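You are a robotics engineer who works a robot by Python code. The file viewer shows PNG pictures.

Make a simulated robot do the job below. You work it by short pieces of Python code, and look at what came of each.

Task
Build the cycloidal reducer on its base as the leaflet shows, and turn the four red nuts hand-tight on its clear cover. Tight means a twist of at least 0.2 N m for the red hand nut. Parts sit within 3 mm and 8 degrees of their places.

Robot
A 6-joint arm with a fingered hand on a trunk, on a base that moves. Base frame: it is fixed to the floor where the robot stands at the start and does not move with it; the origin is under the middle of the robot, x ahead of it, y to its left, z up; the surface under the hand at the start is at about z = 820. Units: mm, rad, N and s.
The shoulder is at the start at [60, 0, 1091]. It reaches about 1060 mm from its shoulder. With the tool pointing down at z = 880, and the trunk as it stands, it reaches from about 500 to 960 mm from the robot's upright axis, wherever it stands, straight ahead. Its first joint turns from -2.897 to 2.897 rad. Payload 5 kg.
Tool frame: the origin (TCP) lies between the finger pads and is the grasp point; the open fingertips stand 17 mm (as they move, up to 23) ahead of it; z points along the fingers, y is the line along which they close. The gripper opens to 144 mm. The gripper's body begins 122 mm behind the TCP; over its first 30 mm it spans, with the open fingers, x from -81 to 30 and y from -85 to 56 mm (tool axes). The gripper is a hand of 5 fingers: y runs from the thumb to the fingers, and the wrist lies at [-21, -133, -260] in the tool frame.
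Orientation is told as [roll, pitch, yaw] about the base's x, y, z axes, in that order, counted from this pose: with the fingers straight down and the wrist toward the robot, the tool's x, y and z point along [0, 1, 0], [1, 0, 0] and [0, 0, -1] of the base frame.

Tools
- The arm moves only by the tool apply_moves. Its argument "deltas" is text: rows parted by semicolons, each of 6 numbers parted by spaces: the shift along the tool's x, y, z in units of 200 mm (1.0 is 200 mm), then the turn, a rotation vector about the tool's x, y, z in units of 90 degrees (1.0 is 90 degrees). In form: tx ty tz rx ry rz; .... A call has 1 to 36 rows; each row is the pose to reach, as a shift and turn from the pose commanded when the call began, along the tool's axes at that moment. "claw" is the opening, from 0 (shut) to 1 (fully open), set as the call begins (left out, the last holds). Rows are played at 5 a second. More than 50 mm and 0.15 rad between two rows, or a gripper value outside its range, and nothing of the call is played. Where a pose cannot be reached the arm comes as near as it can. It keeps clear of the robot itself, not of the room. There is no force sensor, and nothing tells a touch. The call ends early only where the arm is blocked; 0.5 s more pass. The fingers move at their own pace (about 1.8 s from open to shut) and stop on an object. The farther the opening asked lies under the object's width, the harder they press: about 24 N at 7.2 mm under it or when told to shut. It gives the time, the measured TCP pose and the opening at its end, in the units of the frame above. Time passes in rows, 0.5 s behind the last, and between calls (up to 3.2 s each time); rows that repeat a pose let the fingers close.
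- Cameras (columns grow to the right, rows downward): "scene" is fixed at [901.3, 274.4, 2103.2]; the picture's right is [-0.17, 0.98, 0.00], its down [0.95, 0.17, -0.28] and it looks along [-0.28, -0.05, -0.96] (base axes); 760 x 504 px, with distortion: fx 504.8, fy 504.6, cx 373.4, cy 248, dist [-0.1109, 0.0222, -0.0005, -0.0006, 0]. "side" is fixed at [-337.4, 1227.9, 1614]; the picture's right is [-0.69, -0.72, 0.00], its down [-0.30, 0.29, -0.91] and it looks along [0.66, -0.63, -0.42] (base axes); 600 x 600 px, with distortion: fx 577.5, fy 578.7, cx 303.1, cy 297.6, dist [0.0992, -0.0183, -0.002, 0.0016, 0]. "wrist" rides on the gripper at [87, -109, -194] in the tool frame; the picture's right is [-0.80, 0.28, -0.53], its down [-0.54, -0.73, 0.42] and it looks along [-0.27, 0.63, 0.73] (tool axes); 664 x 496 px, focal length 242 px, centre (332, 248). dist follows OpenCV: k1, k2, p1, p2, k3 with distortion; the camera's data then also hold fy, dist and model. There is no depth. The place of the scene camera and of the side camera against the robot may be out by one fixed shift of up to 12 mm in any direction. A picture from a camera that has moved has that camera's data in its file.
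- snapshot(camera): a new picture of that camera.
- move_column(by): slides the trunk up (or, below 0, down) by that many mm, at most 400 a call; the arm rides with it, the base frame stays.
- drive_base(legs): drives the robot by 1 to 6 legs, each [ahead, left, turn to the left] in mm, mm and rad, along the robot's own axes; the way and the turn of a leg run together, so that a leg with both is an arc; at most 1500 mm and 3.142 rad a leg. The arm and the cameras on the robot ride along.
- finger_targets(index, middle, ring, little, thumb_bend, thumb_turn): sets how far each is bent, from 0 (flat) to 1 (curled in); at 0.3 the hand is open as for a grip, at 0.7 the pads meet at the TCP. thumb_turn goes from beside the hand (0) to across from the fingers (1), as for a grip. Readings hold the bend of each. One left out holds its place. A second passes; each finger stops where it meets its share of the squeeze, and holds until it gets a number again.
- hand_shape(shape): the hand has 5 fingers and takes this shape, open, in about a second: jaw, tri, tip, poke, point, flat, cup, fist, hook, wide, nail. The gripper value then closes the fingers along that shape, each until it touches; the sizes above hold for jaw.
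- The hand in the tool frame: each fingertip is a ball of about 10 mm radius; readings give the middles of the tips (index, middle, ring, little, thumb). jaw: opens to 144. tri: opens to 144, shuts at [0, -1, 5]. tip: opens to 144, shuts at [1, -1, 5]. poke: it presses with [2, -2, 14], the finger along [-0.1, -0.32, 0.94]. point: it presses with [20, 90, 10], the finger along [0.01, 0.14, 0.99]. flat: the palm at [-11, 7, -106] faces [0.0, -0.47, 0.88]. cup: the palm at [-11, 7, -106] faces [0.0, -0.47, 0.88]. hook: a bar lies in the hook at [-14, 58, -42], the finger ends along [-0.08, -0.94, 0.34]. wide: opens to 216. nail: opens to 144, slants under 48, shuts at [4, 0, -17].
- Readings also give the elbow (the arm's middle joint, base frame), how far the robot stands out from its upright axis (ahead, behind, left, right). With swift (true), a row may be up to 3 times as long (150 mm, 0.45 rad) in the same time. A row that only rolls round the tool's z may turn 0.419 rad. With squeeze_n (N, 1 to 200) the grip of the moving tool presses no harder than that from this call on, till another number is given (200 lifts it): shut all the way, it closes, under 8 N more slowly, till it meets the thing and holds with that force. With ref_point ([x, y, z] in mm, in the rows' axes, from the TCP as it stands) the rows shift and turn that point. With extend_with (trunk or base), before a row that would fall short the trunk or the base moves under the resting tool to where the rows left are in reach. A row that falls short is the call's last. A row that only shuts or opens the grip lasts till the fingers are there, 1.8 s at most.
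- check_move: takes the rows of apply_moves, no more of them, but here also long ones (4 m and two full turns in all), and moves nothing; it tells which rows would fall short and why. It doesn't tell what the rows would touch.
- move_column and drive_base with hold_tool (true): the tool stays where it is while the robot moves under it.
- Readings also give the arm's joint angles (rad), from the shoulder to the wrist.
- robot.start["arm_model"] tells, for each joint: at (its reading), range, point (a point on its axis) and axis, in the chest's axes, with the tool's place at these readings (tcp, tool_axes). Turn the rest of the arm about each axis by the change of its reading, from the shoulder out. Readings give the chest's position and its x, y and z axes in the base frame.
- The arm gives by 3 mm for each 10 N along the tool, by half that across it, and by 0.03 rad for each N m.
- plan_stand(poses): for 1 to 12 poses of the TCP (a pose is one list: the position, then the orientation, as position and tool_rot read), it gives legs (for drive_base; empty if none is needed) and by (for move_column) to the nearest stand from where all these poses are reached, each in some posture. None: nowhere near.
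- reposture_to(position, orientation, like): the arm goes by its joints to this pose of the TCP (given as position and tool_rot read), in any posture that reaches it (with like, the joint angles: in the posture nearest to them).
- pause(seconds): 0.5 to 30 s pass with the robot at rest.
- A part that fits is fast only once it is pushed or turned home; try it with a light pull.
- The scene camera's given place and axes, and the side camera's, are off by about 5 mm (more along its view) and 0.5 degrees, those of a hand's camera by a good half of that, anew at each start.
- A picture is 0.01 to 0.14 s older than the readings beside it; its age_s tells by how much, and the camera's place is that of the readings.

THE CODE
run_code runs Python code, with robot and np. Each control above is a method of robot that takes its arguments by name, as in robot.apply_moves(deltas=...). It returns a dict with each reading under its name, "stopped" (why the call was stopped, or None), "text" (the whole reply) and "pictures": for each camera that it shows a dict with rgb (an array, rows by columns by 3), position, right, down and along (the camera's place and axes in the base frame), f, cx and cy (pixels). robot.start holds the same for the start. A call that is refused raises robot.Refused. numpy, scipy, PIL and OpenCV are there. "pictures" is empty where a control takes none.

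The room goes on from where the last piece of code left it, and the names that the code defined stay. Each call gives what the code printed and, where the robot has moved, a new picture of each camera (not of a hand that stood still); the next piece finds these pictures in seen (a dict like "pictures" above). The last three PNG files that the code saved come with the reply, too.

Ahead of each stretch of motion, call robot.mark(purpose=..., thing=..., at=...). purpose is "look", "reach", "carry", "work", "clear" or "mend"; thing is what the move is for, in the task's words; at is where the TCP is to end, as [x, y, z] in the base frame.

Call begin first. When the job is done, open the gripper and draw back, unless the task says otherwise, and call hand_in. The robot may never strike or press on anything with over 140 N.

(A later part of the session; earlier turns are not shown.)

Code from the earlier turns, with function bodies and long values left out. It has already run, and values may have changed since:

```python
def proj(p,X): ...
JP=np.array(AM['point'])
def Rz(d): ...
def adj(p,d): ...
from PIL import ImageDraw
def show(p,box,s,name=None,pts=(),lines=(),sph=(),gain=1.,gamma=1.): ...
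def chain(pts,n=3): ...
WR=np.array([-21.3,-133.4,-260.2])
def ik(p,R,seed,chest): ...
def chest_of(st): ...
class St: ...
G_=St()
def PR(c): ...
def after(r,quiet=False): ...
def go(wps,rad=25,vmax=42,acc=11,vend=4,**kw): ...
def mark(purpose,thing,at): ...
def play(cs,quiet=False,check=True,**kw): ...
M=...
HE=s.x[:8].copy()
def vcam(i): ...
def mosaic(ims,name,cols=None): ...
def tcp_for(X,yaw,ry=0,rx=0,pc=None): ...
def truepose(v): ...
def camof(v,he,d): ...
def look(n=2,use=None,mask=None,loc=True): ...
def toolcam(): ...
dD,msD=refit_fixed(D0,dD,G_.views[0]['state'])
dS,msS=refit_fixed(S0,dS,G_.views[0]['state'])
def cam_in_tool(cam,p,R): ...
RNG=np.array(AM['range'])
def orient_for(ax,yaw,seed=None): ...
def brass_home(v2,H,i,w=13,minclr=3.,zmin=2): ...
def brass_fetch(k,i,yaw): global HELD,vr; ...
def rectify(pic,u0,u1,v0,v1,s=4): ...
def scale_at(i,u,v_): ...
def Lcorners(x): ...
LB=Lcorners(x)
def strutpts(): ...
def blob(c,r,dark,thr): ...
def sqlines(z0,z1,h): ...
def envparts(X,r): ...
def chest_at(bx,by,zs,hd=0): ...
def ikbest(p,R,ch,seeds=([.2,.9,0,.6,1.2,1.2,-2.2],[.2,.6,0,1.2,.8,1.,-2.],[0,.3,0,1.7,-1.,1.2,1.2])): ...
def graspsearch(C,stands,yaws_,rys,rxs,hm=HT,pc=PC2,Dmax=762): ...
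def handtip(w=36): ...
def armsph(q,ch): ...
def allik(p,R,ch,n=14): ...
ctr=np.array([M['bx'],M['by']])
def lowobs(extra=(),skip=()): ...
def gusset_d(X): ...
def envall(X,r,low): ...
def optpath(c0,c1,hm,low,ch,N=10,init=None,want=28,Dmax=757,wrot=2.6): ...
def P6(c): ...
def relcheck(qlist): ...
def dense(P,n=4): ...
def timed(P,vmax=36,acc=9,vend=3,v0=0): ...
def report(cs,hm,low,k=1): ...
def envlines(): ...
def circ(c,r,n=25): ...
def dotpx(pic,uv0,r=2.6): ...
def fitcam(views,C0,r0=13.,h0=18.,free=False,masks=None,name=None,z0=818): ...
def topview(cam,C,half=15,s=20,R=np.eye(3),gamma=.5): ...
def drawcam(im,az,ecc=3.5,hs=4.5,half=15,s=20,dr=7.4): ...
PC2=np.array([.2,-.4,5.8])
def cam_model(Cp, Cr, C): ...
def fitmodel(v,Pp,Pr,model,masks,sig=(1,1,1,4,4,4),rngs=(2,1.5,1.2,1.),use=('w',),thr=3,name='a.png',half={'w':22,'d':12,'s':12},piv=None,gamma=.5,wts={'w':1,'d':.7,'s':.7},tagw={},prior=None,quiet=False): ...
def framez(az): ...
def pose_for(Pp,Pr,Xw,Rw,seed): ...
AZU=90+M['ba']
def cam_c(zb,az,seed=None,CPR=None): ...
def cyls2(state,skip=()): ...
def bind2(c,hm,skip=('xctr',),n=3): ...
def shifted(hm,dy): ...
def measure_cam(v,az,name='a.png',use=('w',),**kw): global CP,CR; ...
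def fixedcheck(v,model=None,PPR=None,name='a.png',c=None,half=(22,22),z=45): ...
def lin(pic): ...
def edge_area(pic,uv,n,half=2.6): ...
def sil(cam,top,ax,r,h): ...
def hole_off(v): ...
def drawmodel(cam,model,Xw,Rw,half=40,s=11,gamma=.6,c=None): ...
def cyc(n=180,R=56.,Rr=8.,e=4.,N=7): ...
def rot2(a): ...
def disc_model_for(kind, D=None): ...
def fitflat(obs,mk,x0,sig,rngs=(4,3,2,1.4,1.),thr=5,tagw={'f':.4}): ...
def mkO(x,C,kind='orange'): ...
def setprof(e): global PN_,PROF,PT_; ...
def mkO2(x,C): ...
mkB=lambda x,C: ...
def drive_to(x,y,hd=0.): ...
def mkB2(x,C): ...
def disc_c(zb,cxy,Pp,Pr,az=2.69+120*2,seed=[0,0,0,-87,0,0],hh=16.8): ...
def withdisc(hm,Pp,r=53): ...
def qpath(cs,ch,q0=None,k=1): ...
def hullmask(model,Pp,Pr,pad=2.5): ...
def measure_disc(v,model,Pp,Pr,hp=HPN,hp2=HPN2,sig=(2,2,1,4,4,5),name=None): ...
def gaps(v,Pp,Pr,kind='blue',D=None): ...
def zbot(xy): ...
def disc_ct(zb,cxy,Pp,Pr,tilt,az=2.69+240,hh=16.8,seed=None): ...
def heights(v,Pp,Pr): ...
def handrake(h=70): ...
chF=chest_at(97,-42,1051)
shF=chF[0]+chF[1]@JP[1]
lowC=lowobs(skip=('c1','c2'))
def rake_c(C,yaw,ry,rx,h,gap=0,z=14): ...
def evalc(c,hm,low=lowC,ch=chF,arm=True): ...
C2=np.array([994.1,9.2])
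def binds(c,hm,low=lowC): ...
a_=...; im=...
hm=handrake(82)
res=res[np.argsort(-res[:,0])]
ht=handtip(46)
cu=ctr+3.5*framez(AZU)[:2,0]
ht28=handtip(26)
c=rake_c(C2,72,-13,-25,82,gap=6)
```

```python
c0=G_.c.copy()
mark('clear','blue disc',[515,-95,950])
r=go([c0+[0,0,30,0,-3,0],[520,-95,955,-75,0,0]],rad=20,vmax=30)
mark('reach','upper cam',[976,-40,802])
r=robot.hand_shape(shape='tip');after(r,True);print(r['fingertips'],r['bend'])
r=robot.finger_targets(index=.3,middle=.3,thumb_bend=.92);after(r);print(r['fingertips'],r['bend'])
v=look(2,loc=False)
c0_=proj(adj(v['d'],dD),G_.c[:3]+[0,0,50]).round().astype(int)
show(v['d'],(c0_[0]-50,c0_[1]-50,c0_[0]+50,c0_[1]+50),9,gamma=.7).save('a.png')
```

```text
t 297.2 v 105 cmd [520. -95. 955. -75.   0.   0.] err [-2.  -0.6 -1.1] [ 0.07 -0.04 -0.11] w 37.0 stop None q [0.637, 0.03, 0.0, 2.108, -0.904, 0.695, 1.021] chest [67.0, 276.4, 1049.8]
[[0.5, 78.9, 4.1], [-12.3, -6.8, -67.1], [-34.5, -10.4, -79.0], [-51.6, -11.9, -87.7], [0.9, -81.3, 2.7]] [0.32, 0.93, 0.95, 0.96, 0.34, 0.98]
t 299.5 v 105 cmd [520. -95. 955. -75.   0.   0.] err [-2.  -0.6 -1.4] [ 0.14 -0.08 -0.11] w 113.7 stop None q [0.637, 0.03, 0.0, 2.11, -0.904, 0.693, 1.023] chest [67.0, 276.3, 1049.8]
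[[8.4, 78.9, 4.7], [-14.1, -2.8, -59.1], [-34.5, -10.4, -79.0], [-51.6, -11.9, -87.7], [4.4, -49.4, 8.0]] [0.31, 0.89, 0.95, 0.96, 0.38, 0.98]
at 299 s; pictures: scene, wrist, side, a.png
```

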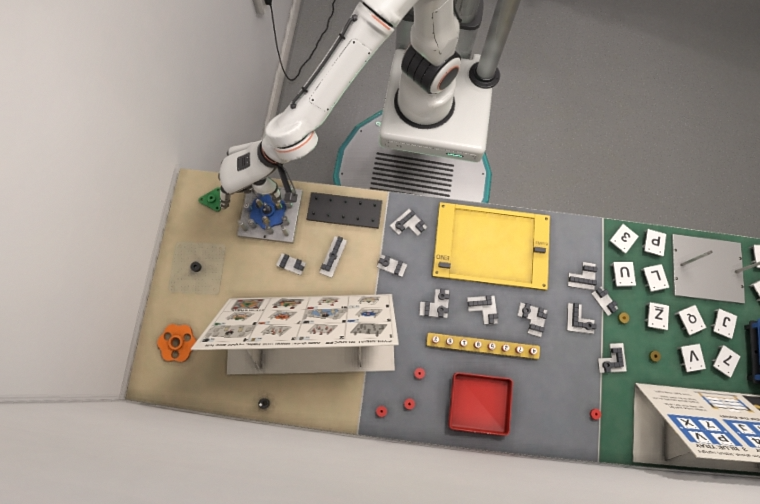

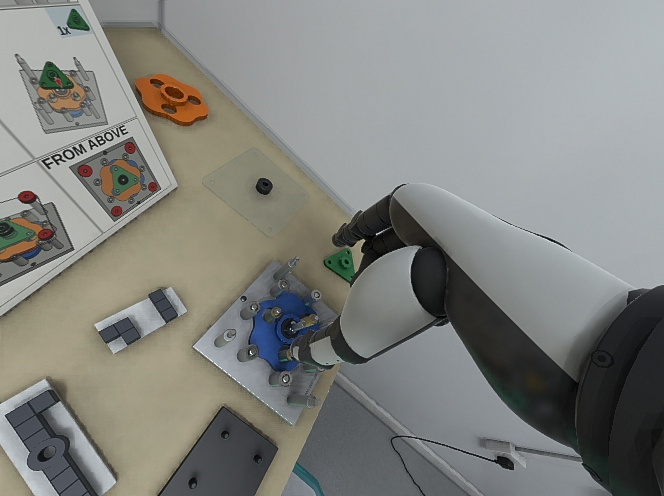

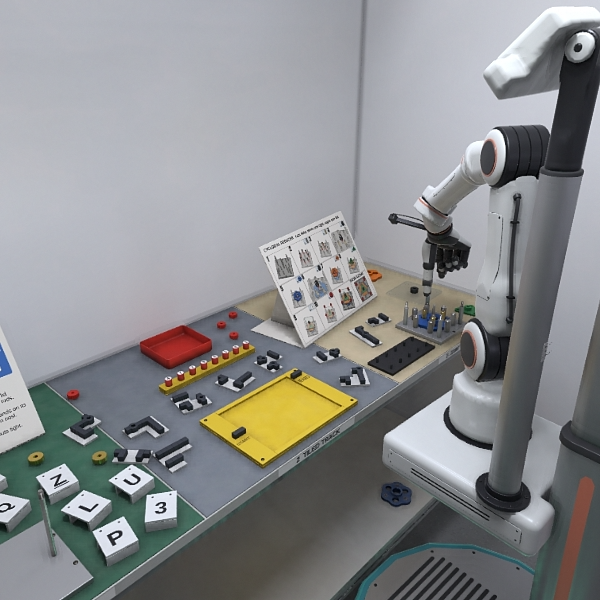

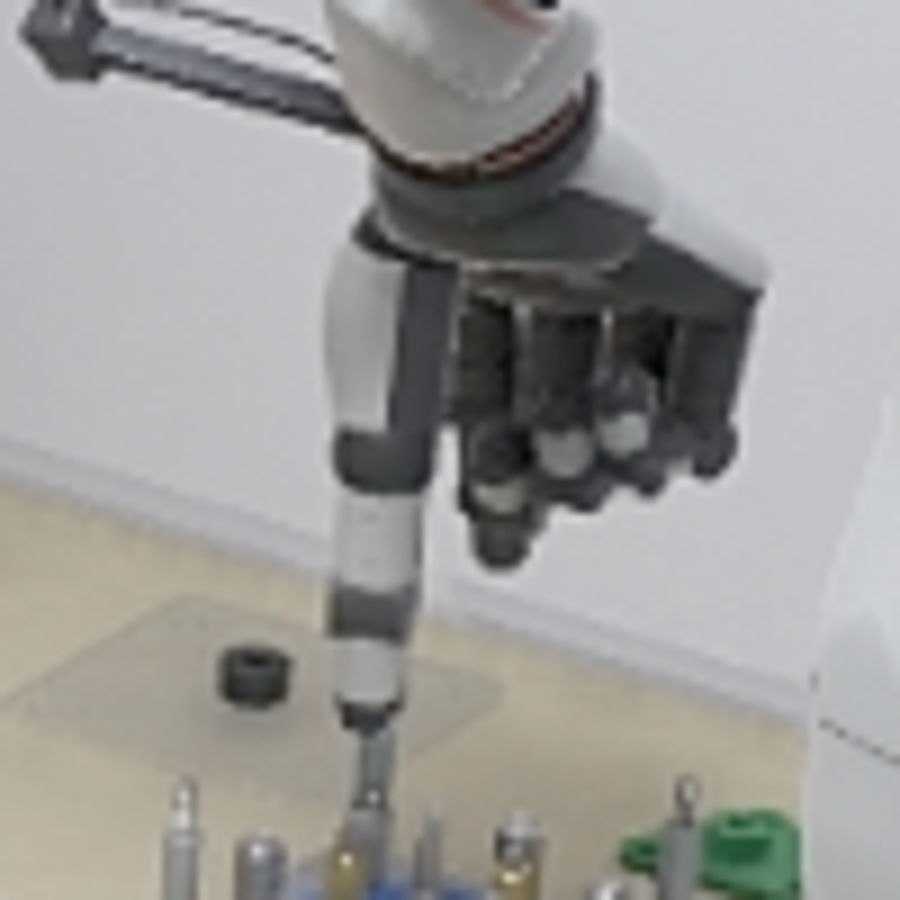

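```python
bx,by,h=G_.st['robot x, y, heading'];print(bx,by,h)
for y in (200,120,40,-42):
    print([q.round(2).tolist() for q in allik(*PR(G_.c),chest_at(68+(278-y)*.09,y,1051)) if q[5]>0])
d_=Rz(-np.degrees(h))@np.array([96-bx,-42-by,0])
r=robot.drive_base(legs=[[float(d_[0]),float(d_[1]),0.]],hold_tool=True);after(r);print(r['robot x, y, heading'],r['fingertips'],r['bend'],r['text'][:300])
```

```text
64.9 279.9 0.002
[[0.48, -0.09, 0.0, 2.24, -0.99, 0.79, 1.17]]
[[0.28, -0.2, 0.0, 2.34, -1.05, 0.94, 1.3]]
[[0.04, -0.26, 0.0, 2.4, -1.09, 1.12, 1.42]]
[[-0.23, -0.26, 0.0, 2.4, -1.1, 1.3, 1.55]]
t 307.2 v 106 cmd [520. -95. 955. -75.   0.   0.] err [-1.7 -1.3  0.5] [ 0.18 -0.01 -0.  ] w 38.4 stop None q [-0.237, -0.264, 0.0, 2.402, -1.101, 1.311, 1.555] chest [99.6, -47.3, 1050.6]
[95.5, -46.1, 0.003] [[8.4, 78.9, 4.7], [-15.2, 54.2, -6.8], [-34.5, -10.4, -79.0], [-51.6, -11.9, -87.7], [17.1, 40.6, -30.4]] [0.31, 0.48, 0.95, 0.96, 0.9, 0.99] time_s: 307.2
position: [518.3, -96.3, 955.5]
tool_rot: [0.001, 0.003, -1.309]
width: 38.4
shape: fingers
bend: [0.31, 0.48, 0.95, 0.96, 0.9, 0.99]
fingertips: [[8.4, 78.9, 4.7], [-15.2, 54.2, -6.8], [-34.5, -10.4, -79.0], [-51.6, -11.9, -87.7], [17.1, 40.6, -30.4]]
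joint angles: [-0.237, -0.264, 0.
at 307 s; pictures: scene, wrist, side
```

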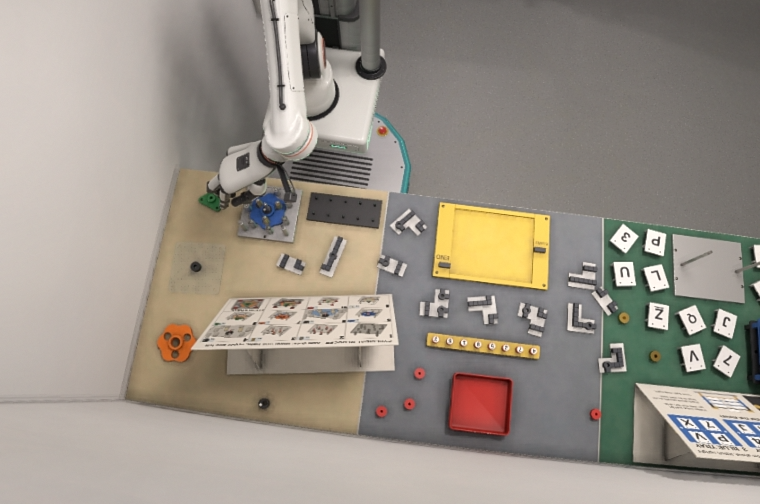

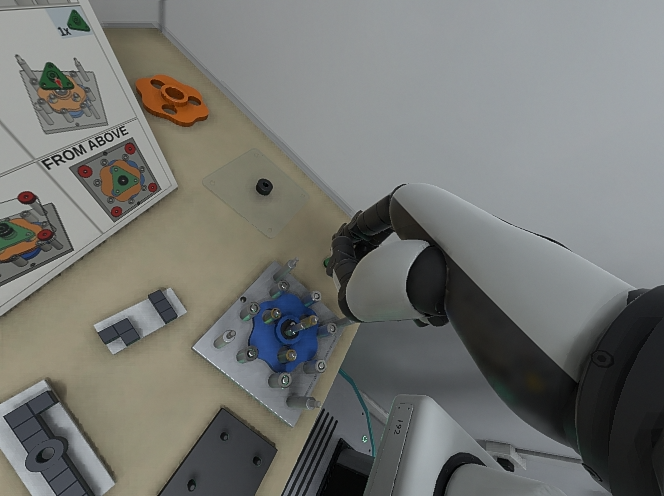

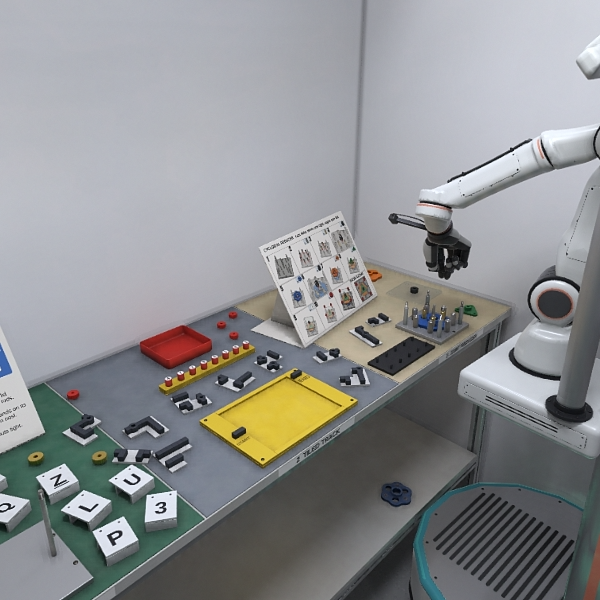

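```python
v=look(2,loc=False);print(G_.st['fingertips'],G_.st['bend'])
p,R=truepose(v)
cams={'w':toolcam(),'d':cam_in_tool(adj(v['d'],dD),p,R),'s':cam_in_tool(adj(v['s'],dS),p,R)}
def handviews(v,hm,cen=(0,20,-45),half={'w':75,'d':32,'s':36},name='a.png',sel=None):
    p,R=truepose(v);cams={'w':toolcam(),'d':cam_in_tool(adj(v['d'],dD),p,R),'s':cam_in_tool(adj(v['s'],dS),p,R)};ims=[]
    for k in half:
        cam=cams[k];c0=proj(cam,np.array(cen,float)).round().astype(int);hh=half[k];box=(c0[0]-hh,c0[1]-hh,c0[0]+hh,c0[1]+hh);sc=620/(2*hh)
        im=show(v[k],box,sc,gamma=.5);d=ImageDraw.Draw(im)
        for s_ in hm:
            u=(proj(cam,s_[:3])+.5-box[:2])*sc;rr=s_[3]*cam['f']/((s_[:3]-cam['position'])@cam['along'])*sc;d.ellipse([u[0]-rr,u[1]-rr,u[0]+rr,u[1]+rr],outline=(255,0,0))
        ims.append(im)
    mosaic(ims,name)
ft=np.array(G_.st['fingertips'])
handviews(v,np.array([[*ft[0],10],[*ft[1],10],[*ft[4],11],[15,15,-25,14],[11,-18,-55,17]]))
```

```text
[[8.4, 78.9, 4.7], [-15.2, 54.2, -6.8], [-34.5, -10.4, -79.0], [-51.6, -11.9, -87.7], [17.1, 40.6, -30.4]] [0.31, 0.48, 0.95, 0.96, 0.9, 0.99]
at 307 s; pictures: a.png
```

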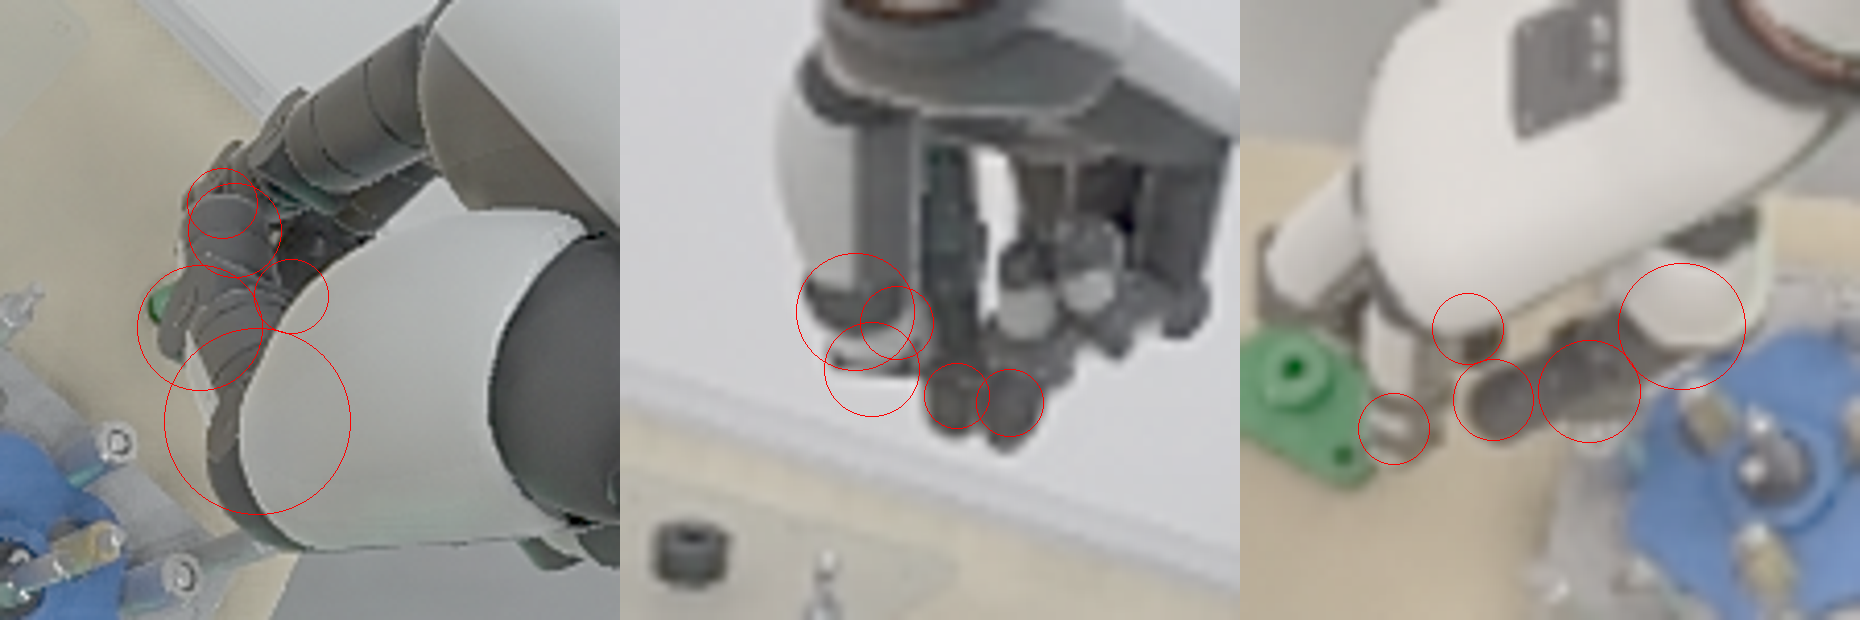

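```python
def handrake(h=79):
    o=[]
    for x,m in ((8.4,12),(-15.5,-12)):
        o+=chain([(x,h,5,10),(x,h,-19,11),(x,h-5,-50,12.5),(m,45,-98,15)],4);o.append(np.array((x,h+7,12,4.)))
    o+=chain([(17,40.6,-30.4,11.5),(16,14,-37,14),(12,-15,-58,18),(10,-25,-100,23),(10,-33,-135,23)],3)
    for mcp,pip,dip,tp in[((-37,43,-103,15),(-36,47,-47,12),(-36,8,-48,11),(-35,-10,-78,10)),((-64,38,-112,16),(-59,42,-58,12),(-55,6,-59,11),(-52,-11,-88,10))]:
        o+=chain([mcp,pip,dip,tp],4);o+=chain([mcp,(mcp[0]*.8,-45,-155,24)],4)
    o+=chain([(15,45,-98,17),(5,-45,-155,26)],4)+chain([(-12,45,-98,15),(-10,-45,-155,24)],4)
    o+=chain([(-21,-65,-170,38),(-21,-100,-216,42),(-21,-133,-260,56)],2)
    o+=chain([(5,-80,-190,8),(80,-110,-198,8)],4);o.append(np.array((90,-116,-203,22.)))
    return np.array(o,float)
def rake_c(C,yaw,ry,rx,h=79,gap=0,z=15):
    d=np.array([np.cos(np.radians(yaw)),np.sin(np.radians(yaw))]);return tcp_for(np.r_[np.array(C[:2])+d*(18.7+gap),818+z],yaw,ry,rx,np.array([-3.5,h,5]))
chF=chest_of(G_.st);shF=chF[0]+chF[1]@JP[1];hr=handrake()
res=[]
for yaw in range(66,82,1):
    for ry in (-10,-12,-14):
        for rx in (-22,-25,-28):
            e=[evalc(rake_c(C2,yaw,ry,rx,gap=6,z=z),hr,ch=chF,arm=False) for z in (15,38)]
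            D=max(a[1] for a in e);e=np.minimum(e[0][0],e[1][0])
            if D<760: res.append(np.r_[e[[0,1,3]].min(),yaw,ry,rx,D,e])
res=np.array(res);res=res[np.argsort(-res[:,0])];print(res[:8].round())
```

```text
[[ 15.  73. -14. -28. 740.  16.  15.  50.  22.  50.   2.]
 [ 14.  71. -12. -28. 739.  14.  14.  51.  22.  51.   3.]
 [ 14.  73. -14. -25. 738.  15.  14.  57.  23.  62.   2.]
 [ 14.  74. -14. -28. 745.  19.  14.  48.  23.  50.   2.]
 [ 13.  72. -12. -28. 744.  17.  13.  49.  23.  51.   3.]
 [ 13.  71. -12. -25. 738.  13.  13.  58.  23.  63.   3.]
 [ 13.  72. -14. -28. 735.  13.  16.  53.  21.  50.   2.]
 [ 13.  74. -14. -25. 743.  18.  13.  55.  24.  62.   2.]]
at 307 s; pictures: none, as the robot has not moved
```

```python
RK=(73,-13.5,-25)
cH=rake_c(C2,*RK,gap=5,z=40)
lowR=lowobs(skip=('c1',))
init=np.array([[700,-190,990,20,-6,-3],[800,-222,960,38,-13,-3],[890,-215,925,48,-16,-5],[945,-165,885,62,-17,-11],[968,-105,855,70,-15,-19],cH])
PR1=optpath(init[0],cH,hr,lowR,chF,N=8,init=init,want=26,Dmax=755)
```

```text
[ 700. -190.  990.   20.   -6.   -3.] [ 57. 261.  81. 115. 159. 160.] 482
[ 754.8 -195.9  963.9   20.1   -2.9   -4.4] [ 26. 206.  57. 110. 120. 136.] 526
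[ 806.9 -195.3  938.3   21.6   -0.5   -5.9] [ 30. 155.  39. 114.  94. 113.] 570
[ 853.9 -185.7  914.2   25.     1.    -7.8] [ 26. 108.  28. 112.  79.  92.] 609
[ 893.4 -167.3  892.7   30.4    1.1  -10.4] [ 27.  70.  26. 101.  88.  74.] 642
[ 924.1 -142.7  874.6   37.9    0.2  -14.1] [26. 42. 26. 85. 80. 61.] 669
[ 944.9 -114.4  860.5   47.    -1.7  -18.8] [26. 28. 26. 68. 54. 53.] 691
[955.3 -85.4 850.9  56.8  -4.8 -24.2] [28. 26. 26. 50. 35. 50.] 708
[962.1 -57.5 842.8  65.4  -9.5 -27.3] [26. 26. 37. 34. 28. 46.] 718
[975.2 -36.9 828.3  73.  -13.5 -25. ] [24. 14. 55. 30. 14. 27.] 739
at 307 s; pictures: none, as the robot has not moved
```

```python
PA=np.vstack([G_.c,[570,-125,975,-50,0,0],[635,-165,988,-15,-1,-1],[700,-188,982,10,-2,-3],[756,-197,963,19,-2,-4.4],PR1[2:7]])
cs=timed(PA,vmax=38,acc=8,vend=4);print(len(cs));report(cs,hr,lowR)
def armrep(cs,ch,low,q0=None):
    q=np.array(G_.st['joint angles'] if q0 is None else q0,float);out=[];Q=[]
    for c in cs:
        q,e=ik(*PR(c),q,ch);A=armsph(q,ch);out.append(int(envall(A[:,:3],A[:,3],low)[[0,1,2]].min()) if e<1e-4 else -999);Q.append(q)
    Q=np.array(Q);print('arm',out);print('max dq',np.abs(np.diff(Q,axis=0)).max(0).round(2),'min',Q.min(0).round(2),'max',Q.max(0).round(2));return Q
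Q=armrep(cs,chF,lowR)
```

```text
27
[48, 50, 53, 60, 72, 85, 99, 113, 119, 123, 113, 101, 88, 73, 56, 36, 27, 29, 30, 25, 25, 25, 25, 25, 25, 25, 25] steps [36.59  0.12]
arm [259, 259, 260, 262, 265, 270, 270, 250, 231, 211, 190, 170, 149, 127, 104, 81, 65, 55, 47, 41, 40, 39, 39, 39, 39, 39, 39]
max dq [0.07 0.12 0.   0.11 0.25 0.12 0.36] min [-0.23 -0.31  0.    1.11 -1.1   0.48 -2.13] max [0.44 0.95 0.   2.4  0.85 1.3  1.54]
at 307 s; pictures: none, as the robot has not moved
```

```python
r=play(cs,squeeze_n=12);print(r['fingertips'],r['bend'],r['shape'])
v=look(2,loc=False)
show(v['w'],(0,0,664,496),2,gamma=.7).save('a.png')
```

```text
t 313.1 v 107 cmd [ 944.86 -114.42  860.54   46.96   -1.71  -18.84] err [-1.86 -1.08  0.06] [ 0.23  0.07 -0.08] w 38.4 stop None q [0.344, 0.948, 0.0, 1.119, 0.857, 1.122, -2.136] chest [100.2, -48.9, 1050.8]
[[8.4, 78.9, 4.7], [-14.7, 82.4, 6.1], [-34.5, -10.4, -79.0], [-51.6, -11.9, -87.7], [16.7, 40.9, -28.8]] [0.31, 0.3, 0.95, 0.96, 0.91, 0.99] fingers
at 313 s; pictures: scene, wrist, side, a.png
```

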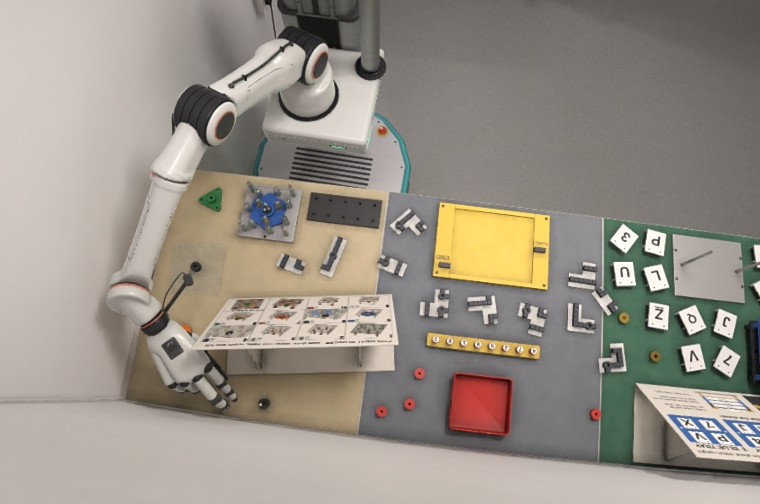

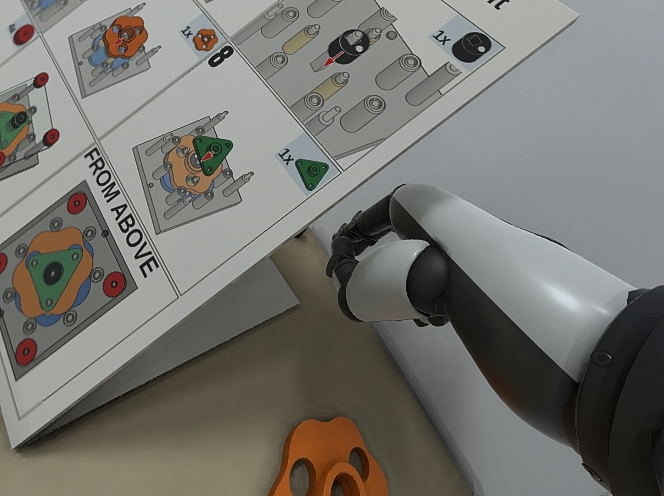

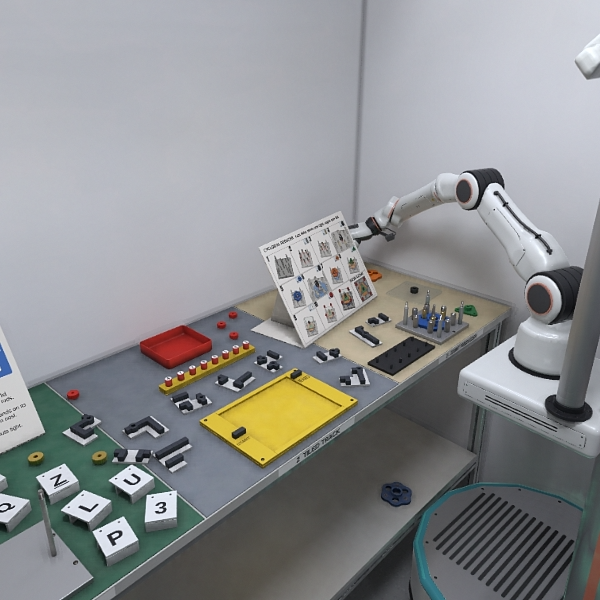

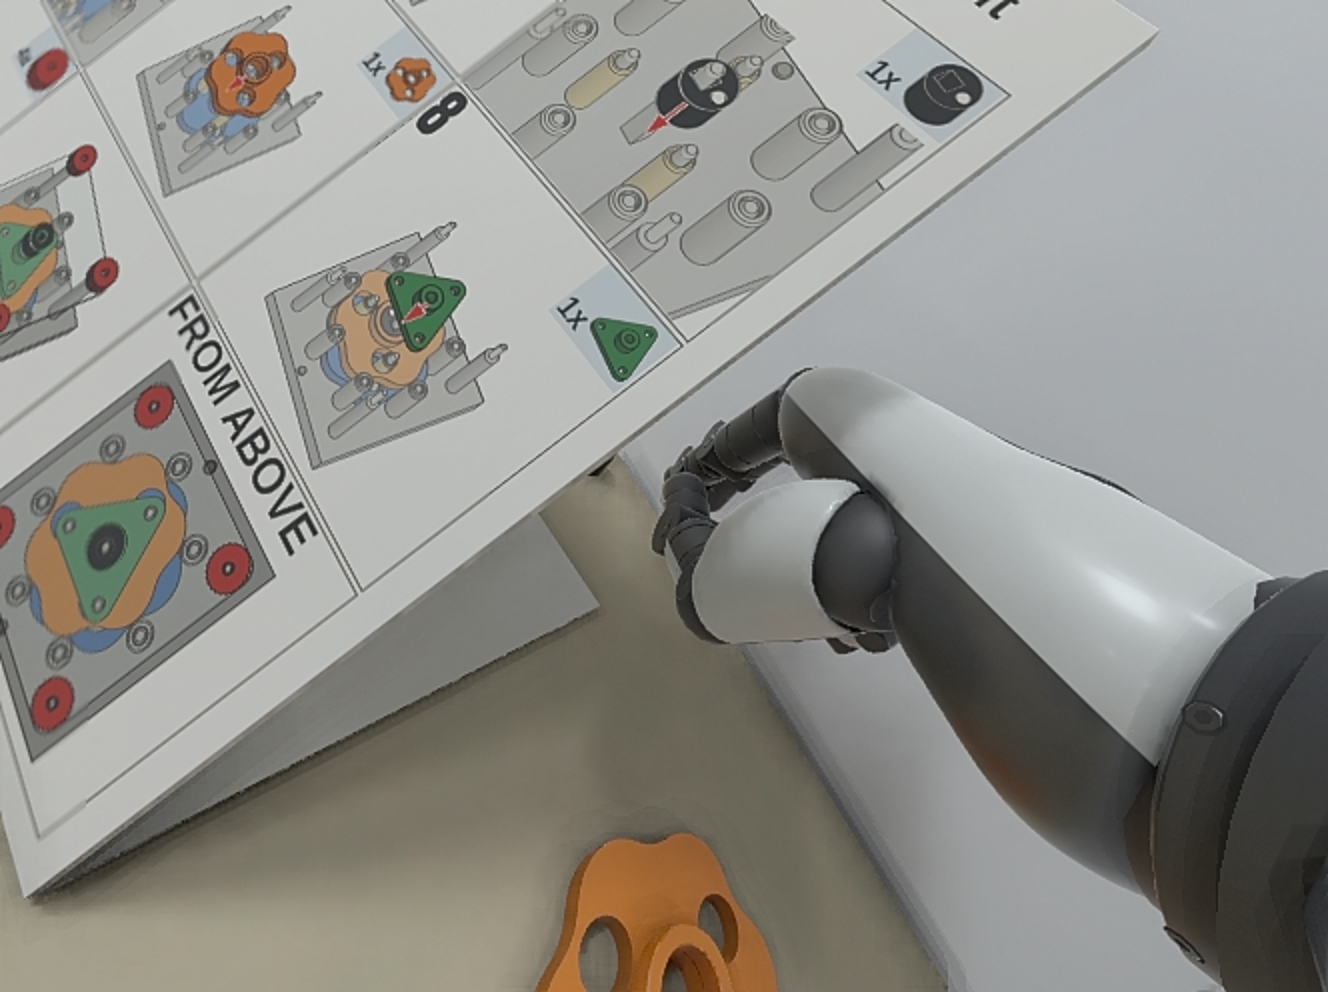

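```python
cam=camof(v,HE,v['dp']);im=show(v['w'],(0,0,664,496),1.35,gamma=.7);d=ImageDraw.Draw(im)
for t in np.linspace(0,1,40):
    u=(proj(cam,LB['BR']+(LB['TR']-LB['BR'])*t)+.5)*1.35;d.ellipse([u[0]-1.5,u[1]-1.5,u[0]+1.5,u[1]+1.5],fill=(255,0,0))
u=(proj(cam,np.r_[C2,818+5])+.5)*1.35;d.ellipse([u[0]-2,u[1]-2,u[0]+2,u[1]+2],fill=(0,255,0))
cs_=adj(v['s'],dS);box=(95,260,285,430);sc=4.5;im2=show(v['s'],box,sc,gamma=.8);d=ImageDraw.Draw(im2);p,R=truepose(v)
for s_ in hr:
    X=p+R@s_[:3];u=(proj(cs_,X)+.5-box[:2])*sc;rr=s_[3]*cs_['f']/((X-cs_['position'])@cs_['along'])*sc*.97;d.ellipse([u[0]-rr,u[1]-rr,u[0]+rr,u[1]+rr],outline=(255,0,0))
mosaic([im,im2],'a.png')
```

```text
at 313 s; pictures: a.png
```

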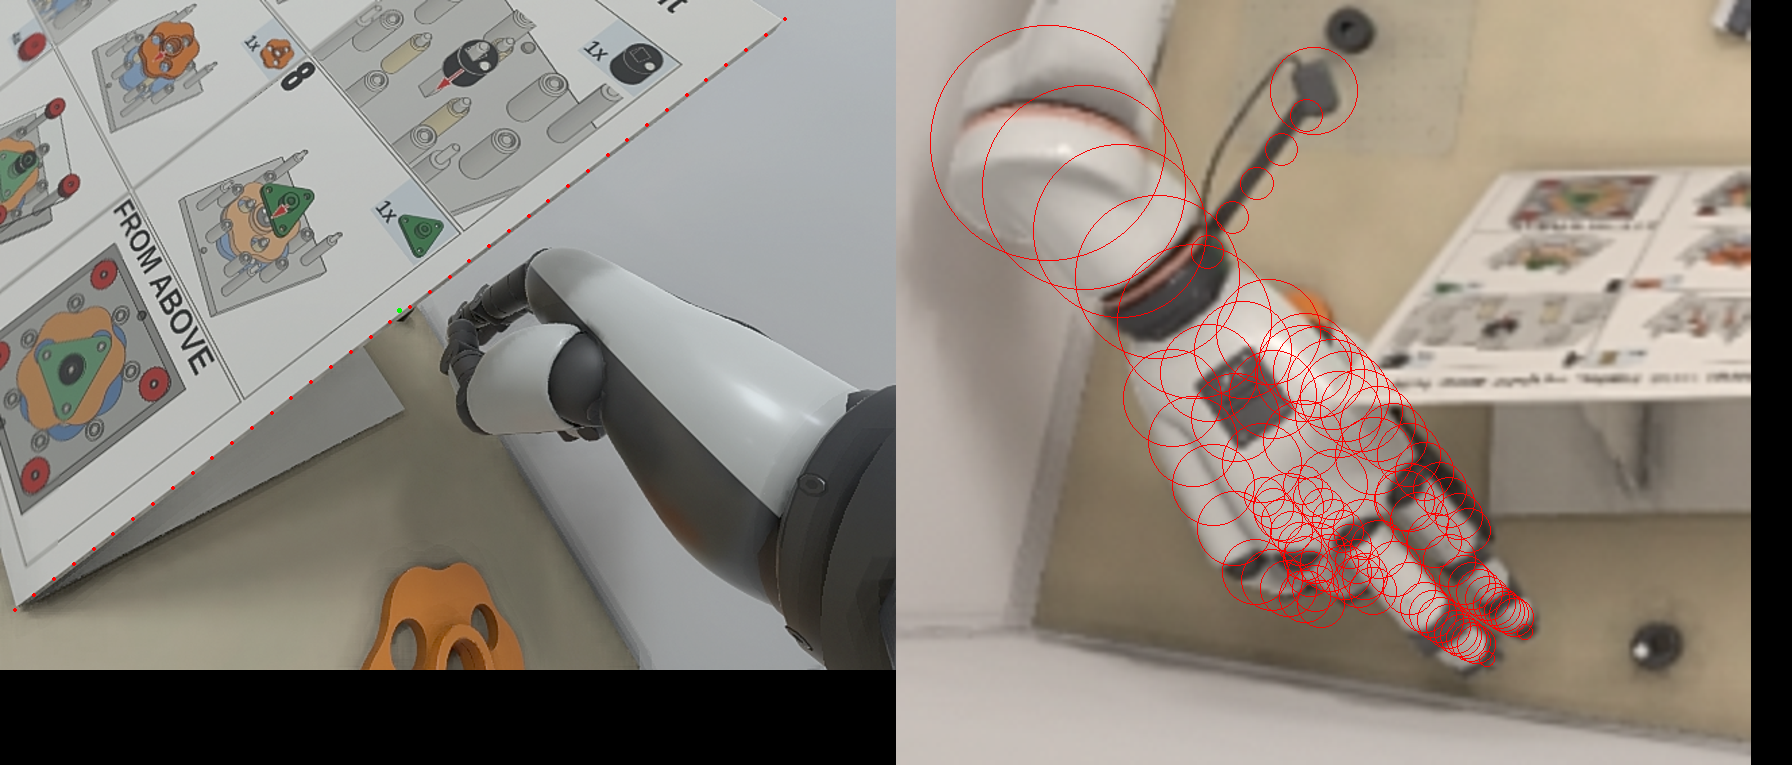

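```python
def rake_c(C,yaw,ry,rx,h=80.5,gap=0,z=17.5):
    d=np.array([np.cos(np.radians(yaw)),np.sin(np.radians(yaw))]);return tcp_for(np.r_[np.array(C[:2])+d*(18.7+gap),818+z],yaw,ry,rx,np.array([-5.5,h,5.4]))
cH=rake_c(C2,*RK,gap=6,z=39)
PB=np.vstack([G_.c,PR1[7],PR1[8]+[0,0,1,0,0,0],cH])
cs=timed(PB,vmax=24,acc=6,vend=3);report(cs,hr,lowR);Q=armrep(cs,chF,lowR)
r=play(cs)
v=look(2,loc=False)
def sceneov(v,hm,box,sc,pts=()):
    cs_=adj(v['s'],dS);im2=show(v['s'],box,sc,gamma=.7);d=ImageDraw.Draw(im2);p,R=truepose(v)
    for s_ in hm:
        X=p+R@s_[:3];u=(proj(cs_,X)+.5-box[:2])*sc;rr=s_[3]*cs_['f']/((X-cs_['position'])@cs_['along'])*sc*.97;d.ellipse([u[0]-rr,u[1]-rr,u[0]+rr,u[1]+rr],outline=(255,0,0))
    for X in pts:
        u=(proj(cs_,np.array(X))+.5-box[:2])*sc;d.ellipse([u[0]-2,u[1]-2,u[0]+2,u[1]+2],fill=(0,255,0))
    return im2
ft=np.array(G_.st['fingertips']);p,R=truepose(v);print(p+ft[[0,1,4]]@R.T)
mosaic([show(v['w'],(250,170,430,330),5,gamma=.5),sceneov(v,np.c_[ft[:2],[10,10]],(200,355,300,440),9,[np.r_[C2,836]])],'a.png')
```

```text
[25, 24, 24, 26, 25, 23, 17, 13, 12] steps [16.64  0.09]
arm [38, 38, 38, 40, 46, 54, 60, 65, 66]
max dq [0.01 0.04 0.   0.06 0.03 0.07 0.1 ] min [ 0.27  0.96  0.    0.78  0.81  1.14 -2.51] max [ 0.34  1.21  0.    1.1   0.9   1.4  -2.15]
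t 316.0 v 108 cmd [973.18 -36.62 826.57  73.   -13.5  -25.  ] err [-1.88 -1.28  0.63] [0.08 0.12 0.06] w 38.4 stop None q [0.276, 1.203, 0.0, 0.799, 0.817, 1.405, -2.515] chest [100.4, -48.8, 1050.8]
[[ 986.95   34.5   854.18]
 [1009.19   29.24  859.26]
 [ 957.94   -6.2   865.89]]
at 316 s; pictures: scene, wrist, side, a.png
```

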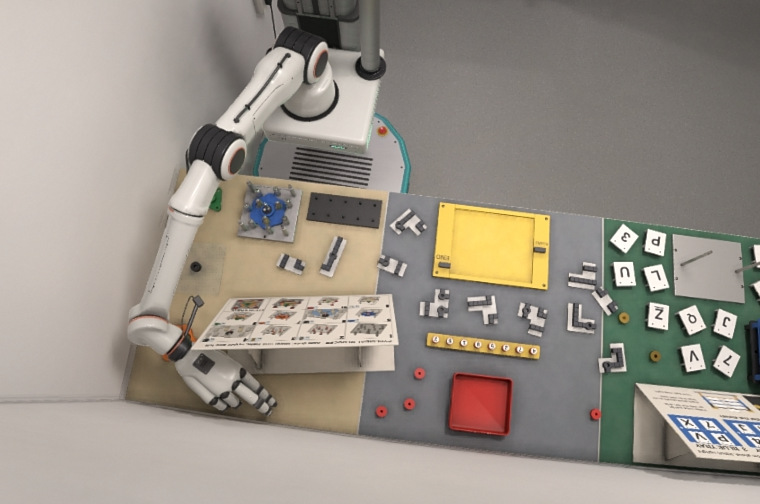

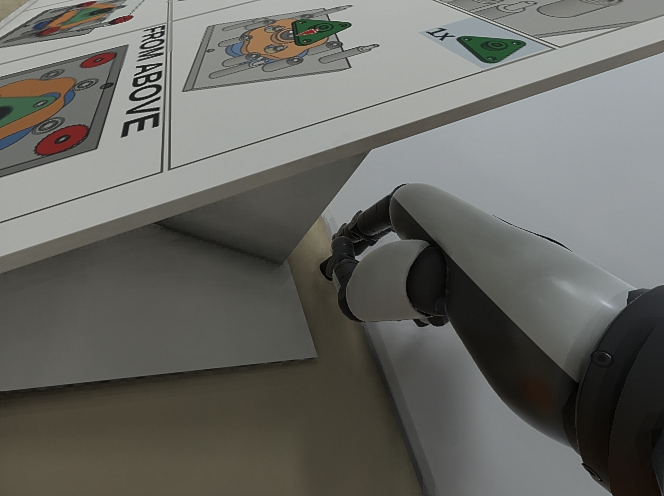

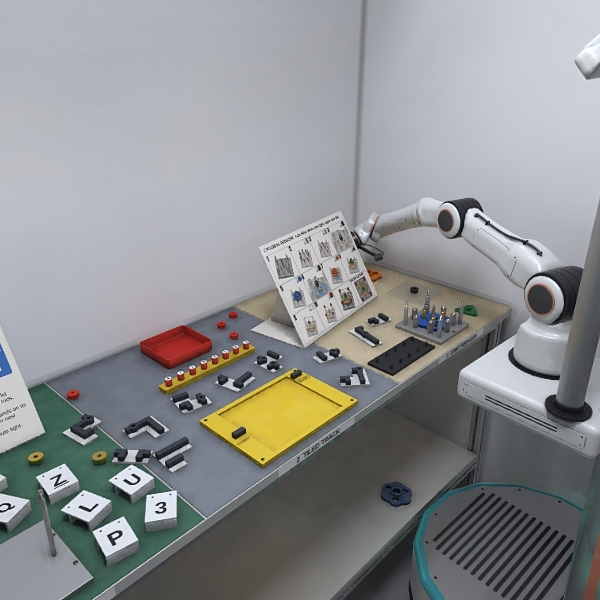

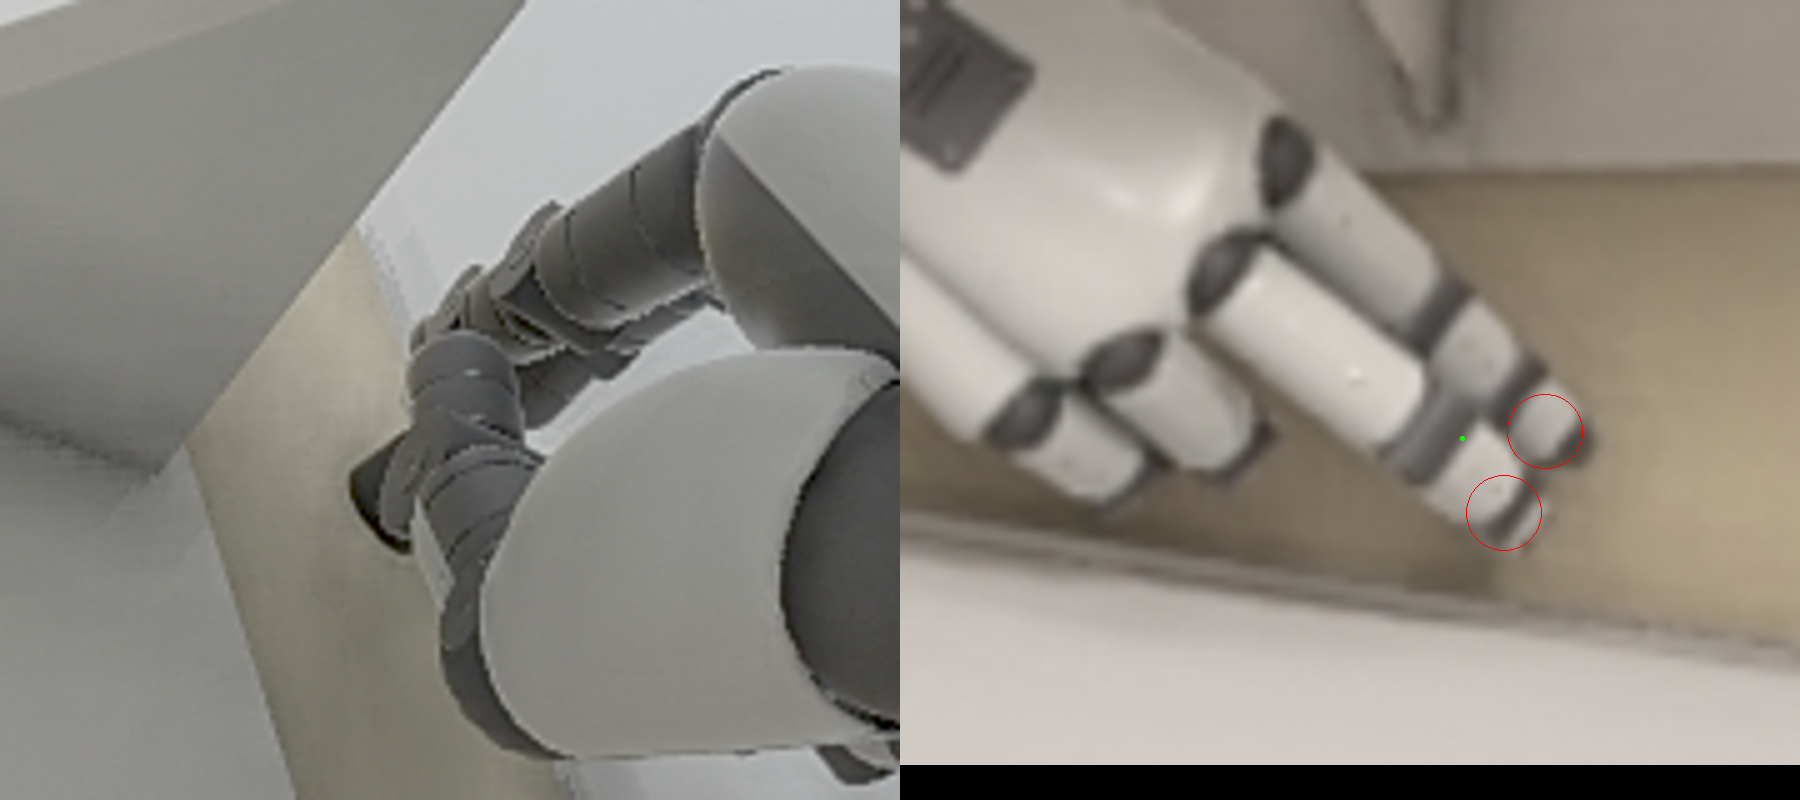

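```python
for C in ((990,-15),(985,-40),(980,-65),(976,-90),(973,-110),(970,-125)):
    res=[]
    for yaw in range(46,80,3):
        for ry in (-4,-7,-10,-13.5):
            for rx in (-25,-20,-15,-10,-5,0,5,10):
                c=rake_c(C,yaw,ry,rx);e,D,_=evalc(c,hr,ch=chF,arm=False)
                if D<758: res.append(np.r_[e[:5].min(),yaw,ry,rx,D,e])
    res=np.array(res);res=res[np.argsort(-res[:,0])];print(C);print(res[:3].round())
```

```text
(990, -15)
[[ 26.  70. -14. -25. 727.  39.  26.  34.  28.  56.   4.]
 [ 26.  64. -10. -25. 713.  33.  27.  42.  26.  58.   5.]
 [ 26.  61.  -7. -25. 712.  32.  27.  44.  26.  59.   6.]]
(985, -40)
[[ 31.  61.  -7. -20. 715.  37.  31.  31.  37.  63.   6.]
 [ 31.  58.  -4. -20. 715.  36.  31.  32.  37.  65.   6.]
 [ 30.  64. -10. -20. 716.  37.  32.  30.  37.  61.   5.]]
(980, -65)
[[ 35.  67. -14. -10. 719.  35.  35.  36.  48.  55.   4.]
 [ 33.  64. -10. -10. 723.  36.  33.  36.  51.  57.   5.]
 [ 32.  61.  -7. -10. 724.  36.  32.  36.  53.  59.   6.]]
(976, -90)
[[ 36.  61. -10.  -5. 719.  36.  38.  36.  63.  48.   5.]
 [ 36.  58.  -7.  -5. 722.  37.  37.  36.  64.  50.   6.]
 [ 35.  55.  -4.  -5. 724.  39.  36.  35.  65.  52.   6.]]
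(973, -110)
[[ 38.  55.  -7.   0. 722.  38.  40.  41.  77.  49.   5.]
 [ 37.  52.  -4.   0. 726.  41.  37.  39.  78.  51.   6.]
 [ 36.  64. -14.   0. 721.  39.  40.  36.  71.  44.   4.]]
(970, -125)
[[ 41.  64. -14.   5. 728.  41.  41.  42.  79.  44.   3.]
 [ 39.  58. -10.   5. 727.  39.  40.  47.  81.  48.   4.]
 [ 39.  46.  -4.   0. 709.  41.  46.  39.  89.  46.   6.]]
at 316 s; pictures: none, as the robot has not moved
```

```python
mark('work','upper cam',rake_c((970,-125),59,-10,-2,z=18.5))
cL=rake_c(C2,*RK,gap=5,z=17.5)
RP=np.array([rake_c(C2,*RK,gap=0),rake_c((990,-15),70,-13,-24),rake_c((985.5,-40),66,-12,-20),rake_c((981,-65),63,-11,-14,z=18),rake_c((976.5,-90),61,-10,-9,z=18.3),rake_c((970,-125),59,-10,-3,z=18.5)])
cs=[G_.c+(cL-G_.c)*s for s in (.15,.45,.75,.93,1)]+timed(np.vstack([cL,RP[:2]]),vmax=8,acc=3,vend=4)
report(cs,hr,lowC)
r=play(cs)
v=look(2,loc=False)
ft=np.array(G_.st['fingertips']);p,R=truepose(v);print(p+ft[[0,1,4]]@R.T,ft)
mosaic([show(v['w'],(250,170,430,330),5,gamma=.5),sceneov(v,np.c_[ft[:2],[10,10]],(200,355,300,440),9,[np.r_[990,-15,836]])],'a.png')
```

```text
[15, 15, 9, 5, 4, 4, 4, 4, 4, 4, 4] steps [7.46 0.02]
t 318.5 v 109 cmd [964.51 -65.82 806.43  70.   -13.   -24.  ] err [ 0.89 -2.08 -1.03] [0.22 0.25 0.15] w 38.4 stop None q [0.311, 1.196, 0.0, 0.853, 0.834, 1.367, -2.534] chest [100.4, -48.9, 1050.8]
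[[ 984.12    4.05  832.09]
 [1006.16   -2.2   836.91]
 [ 953.4   -35.1   844.69]] [[  8.4  78.9   4.7]
 [-14.7  82.4   6.1]
 [-34.5 -10.4 -79. ]
 [-51.6 -11.9 -87.7]
 [ 16.7  40.9 -28.8]]
at 319 s; pictures: scene, wrist, side, a.png
```

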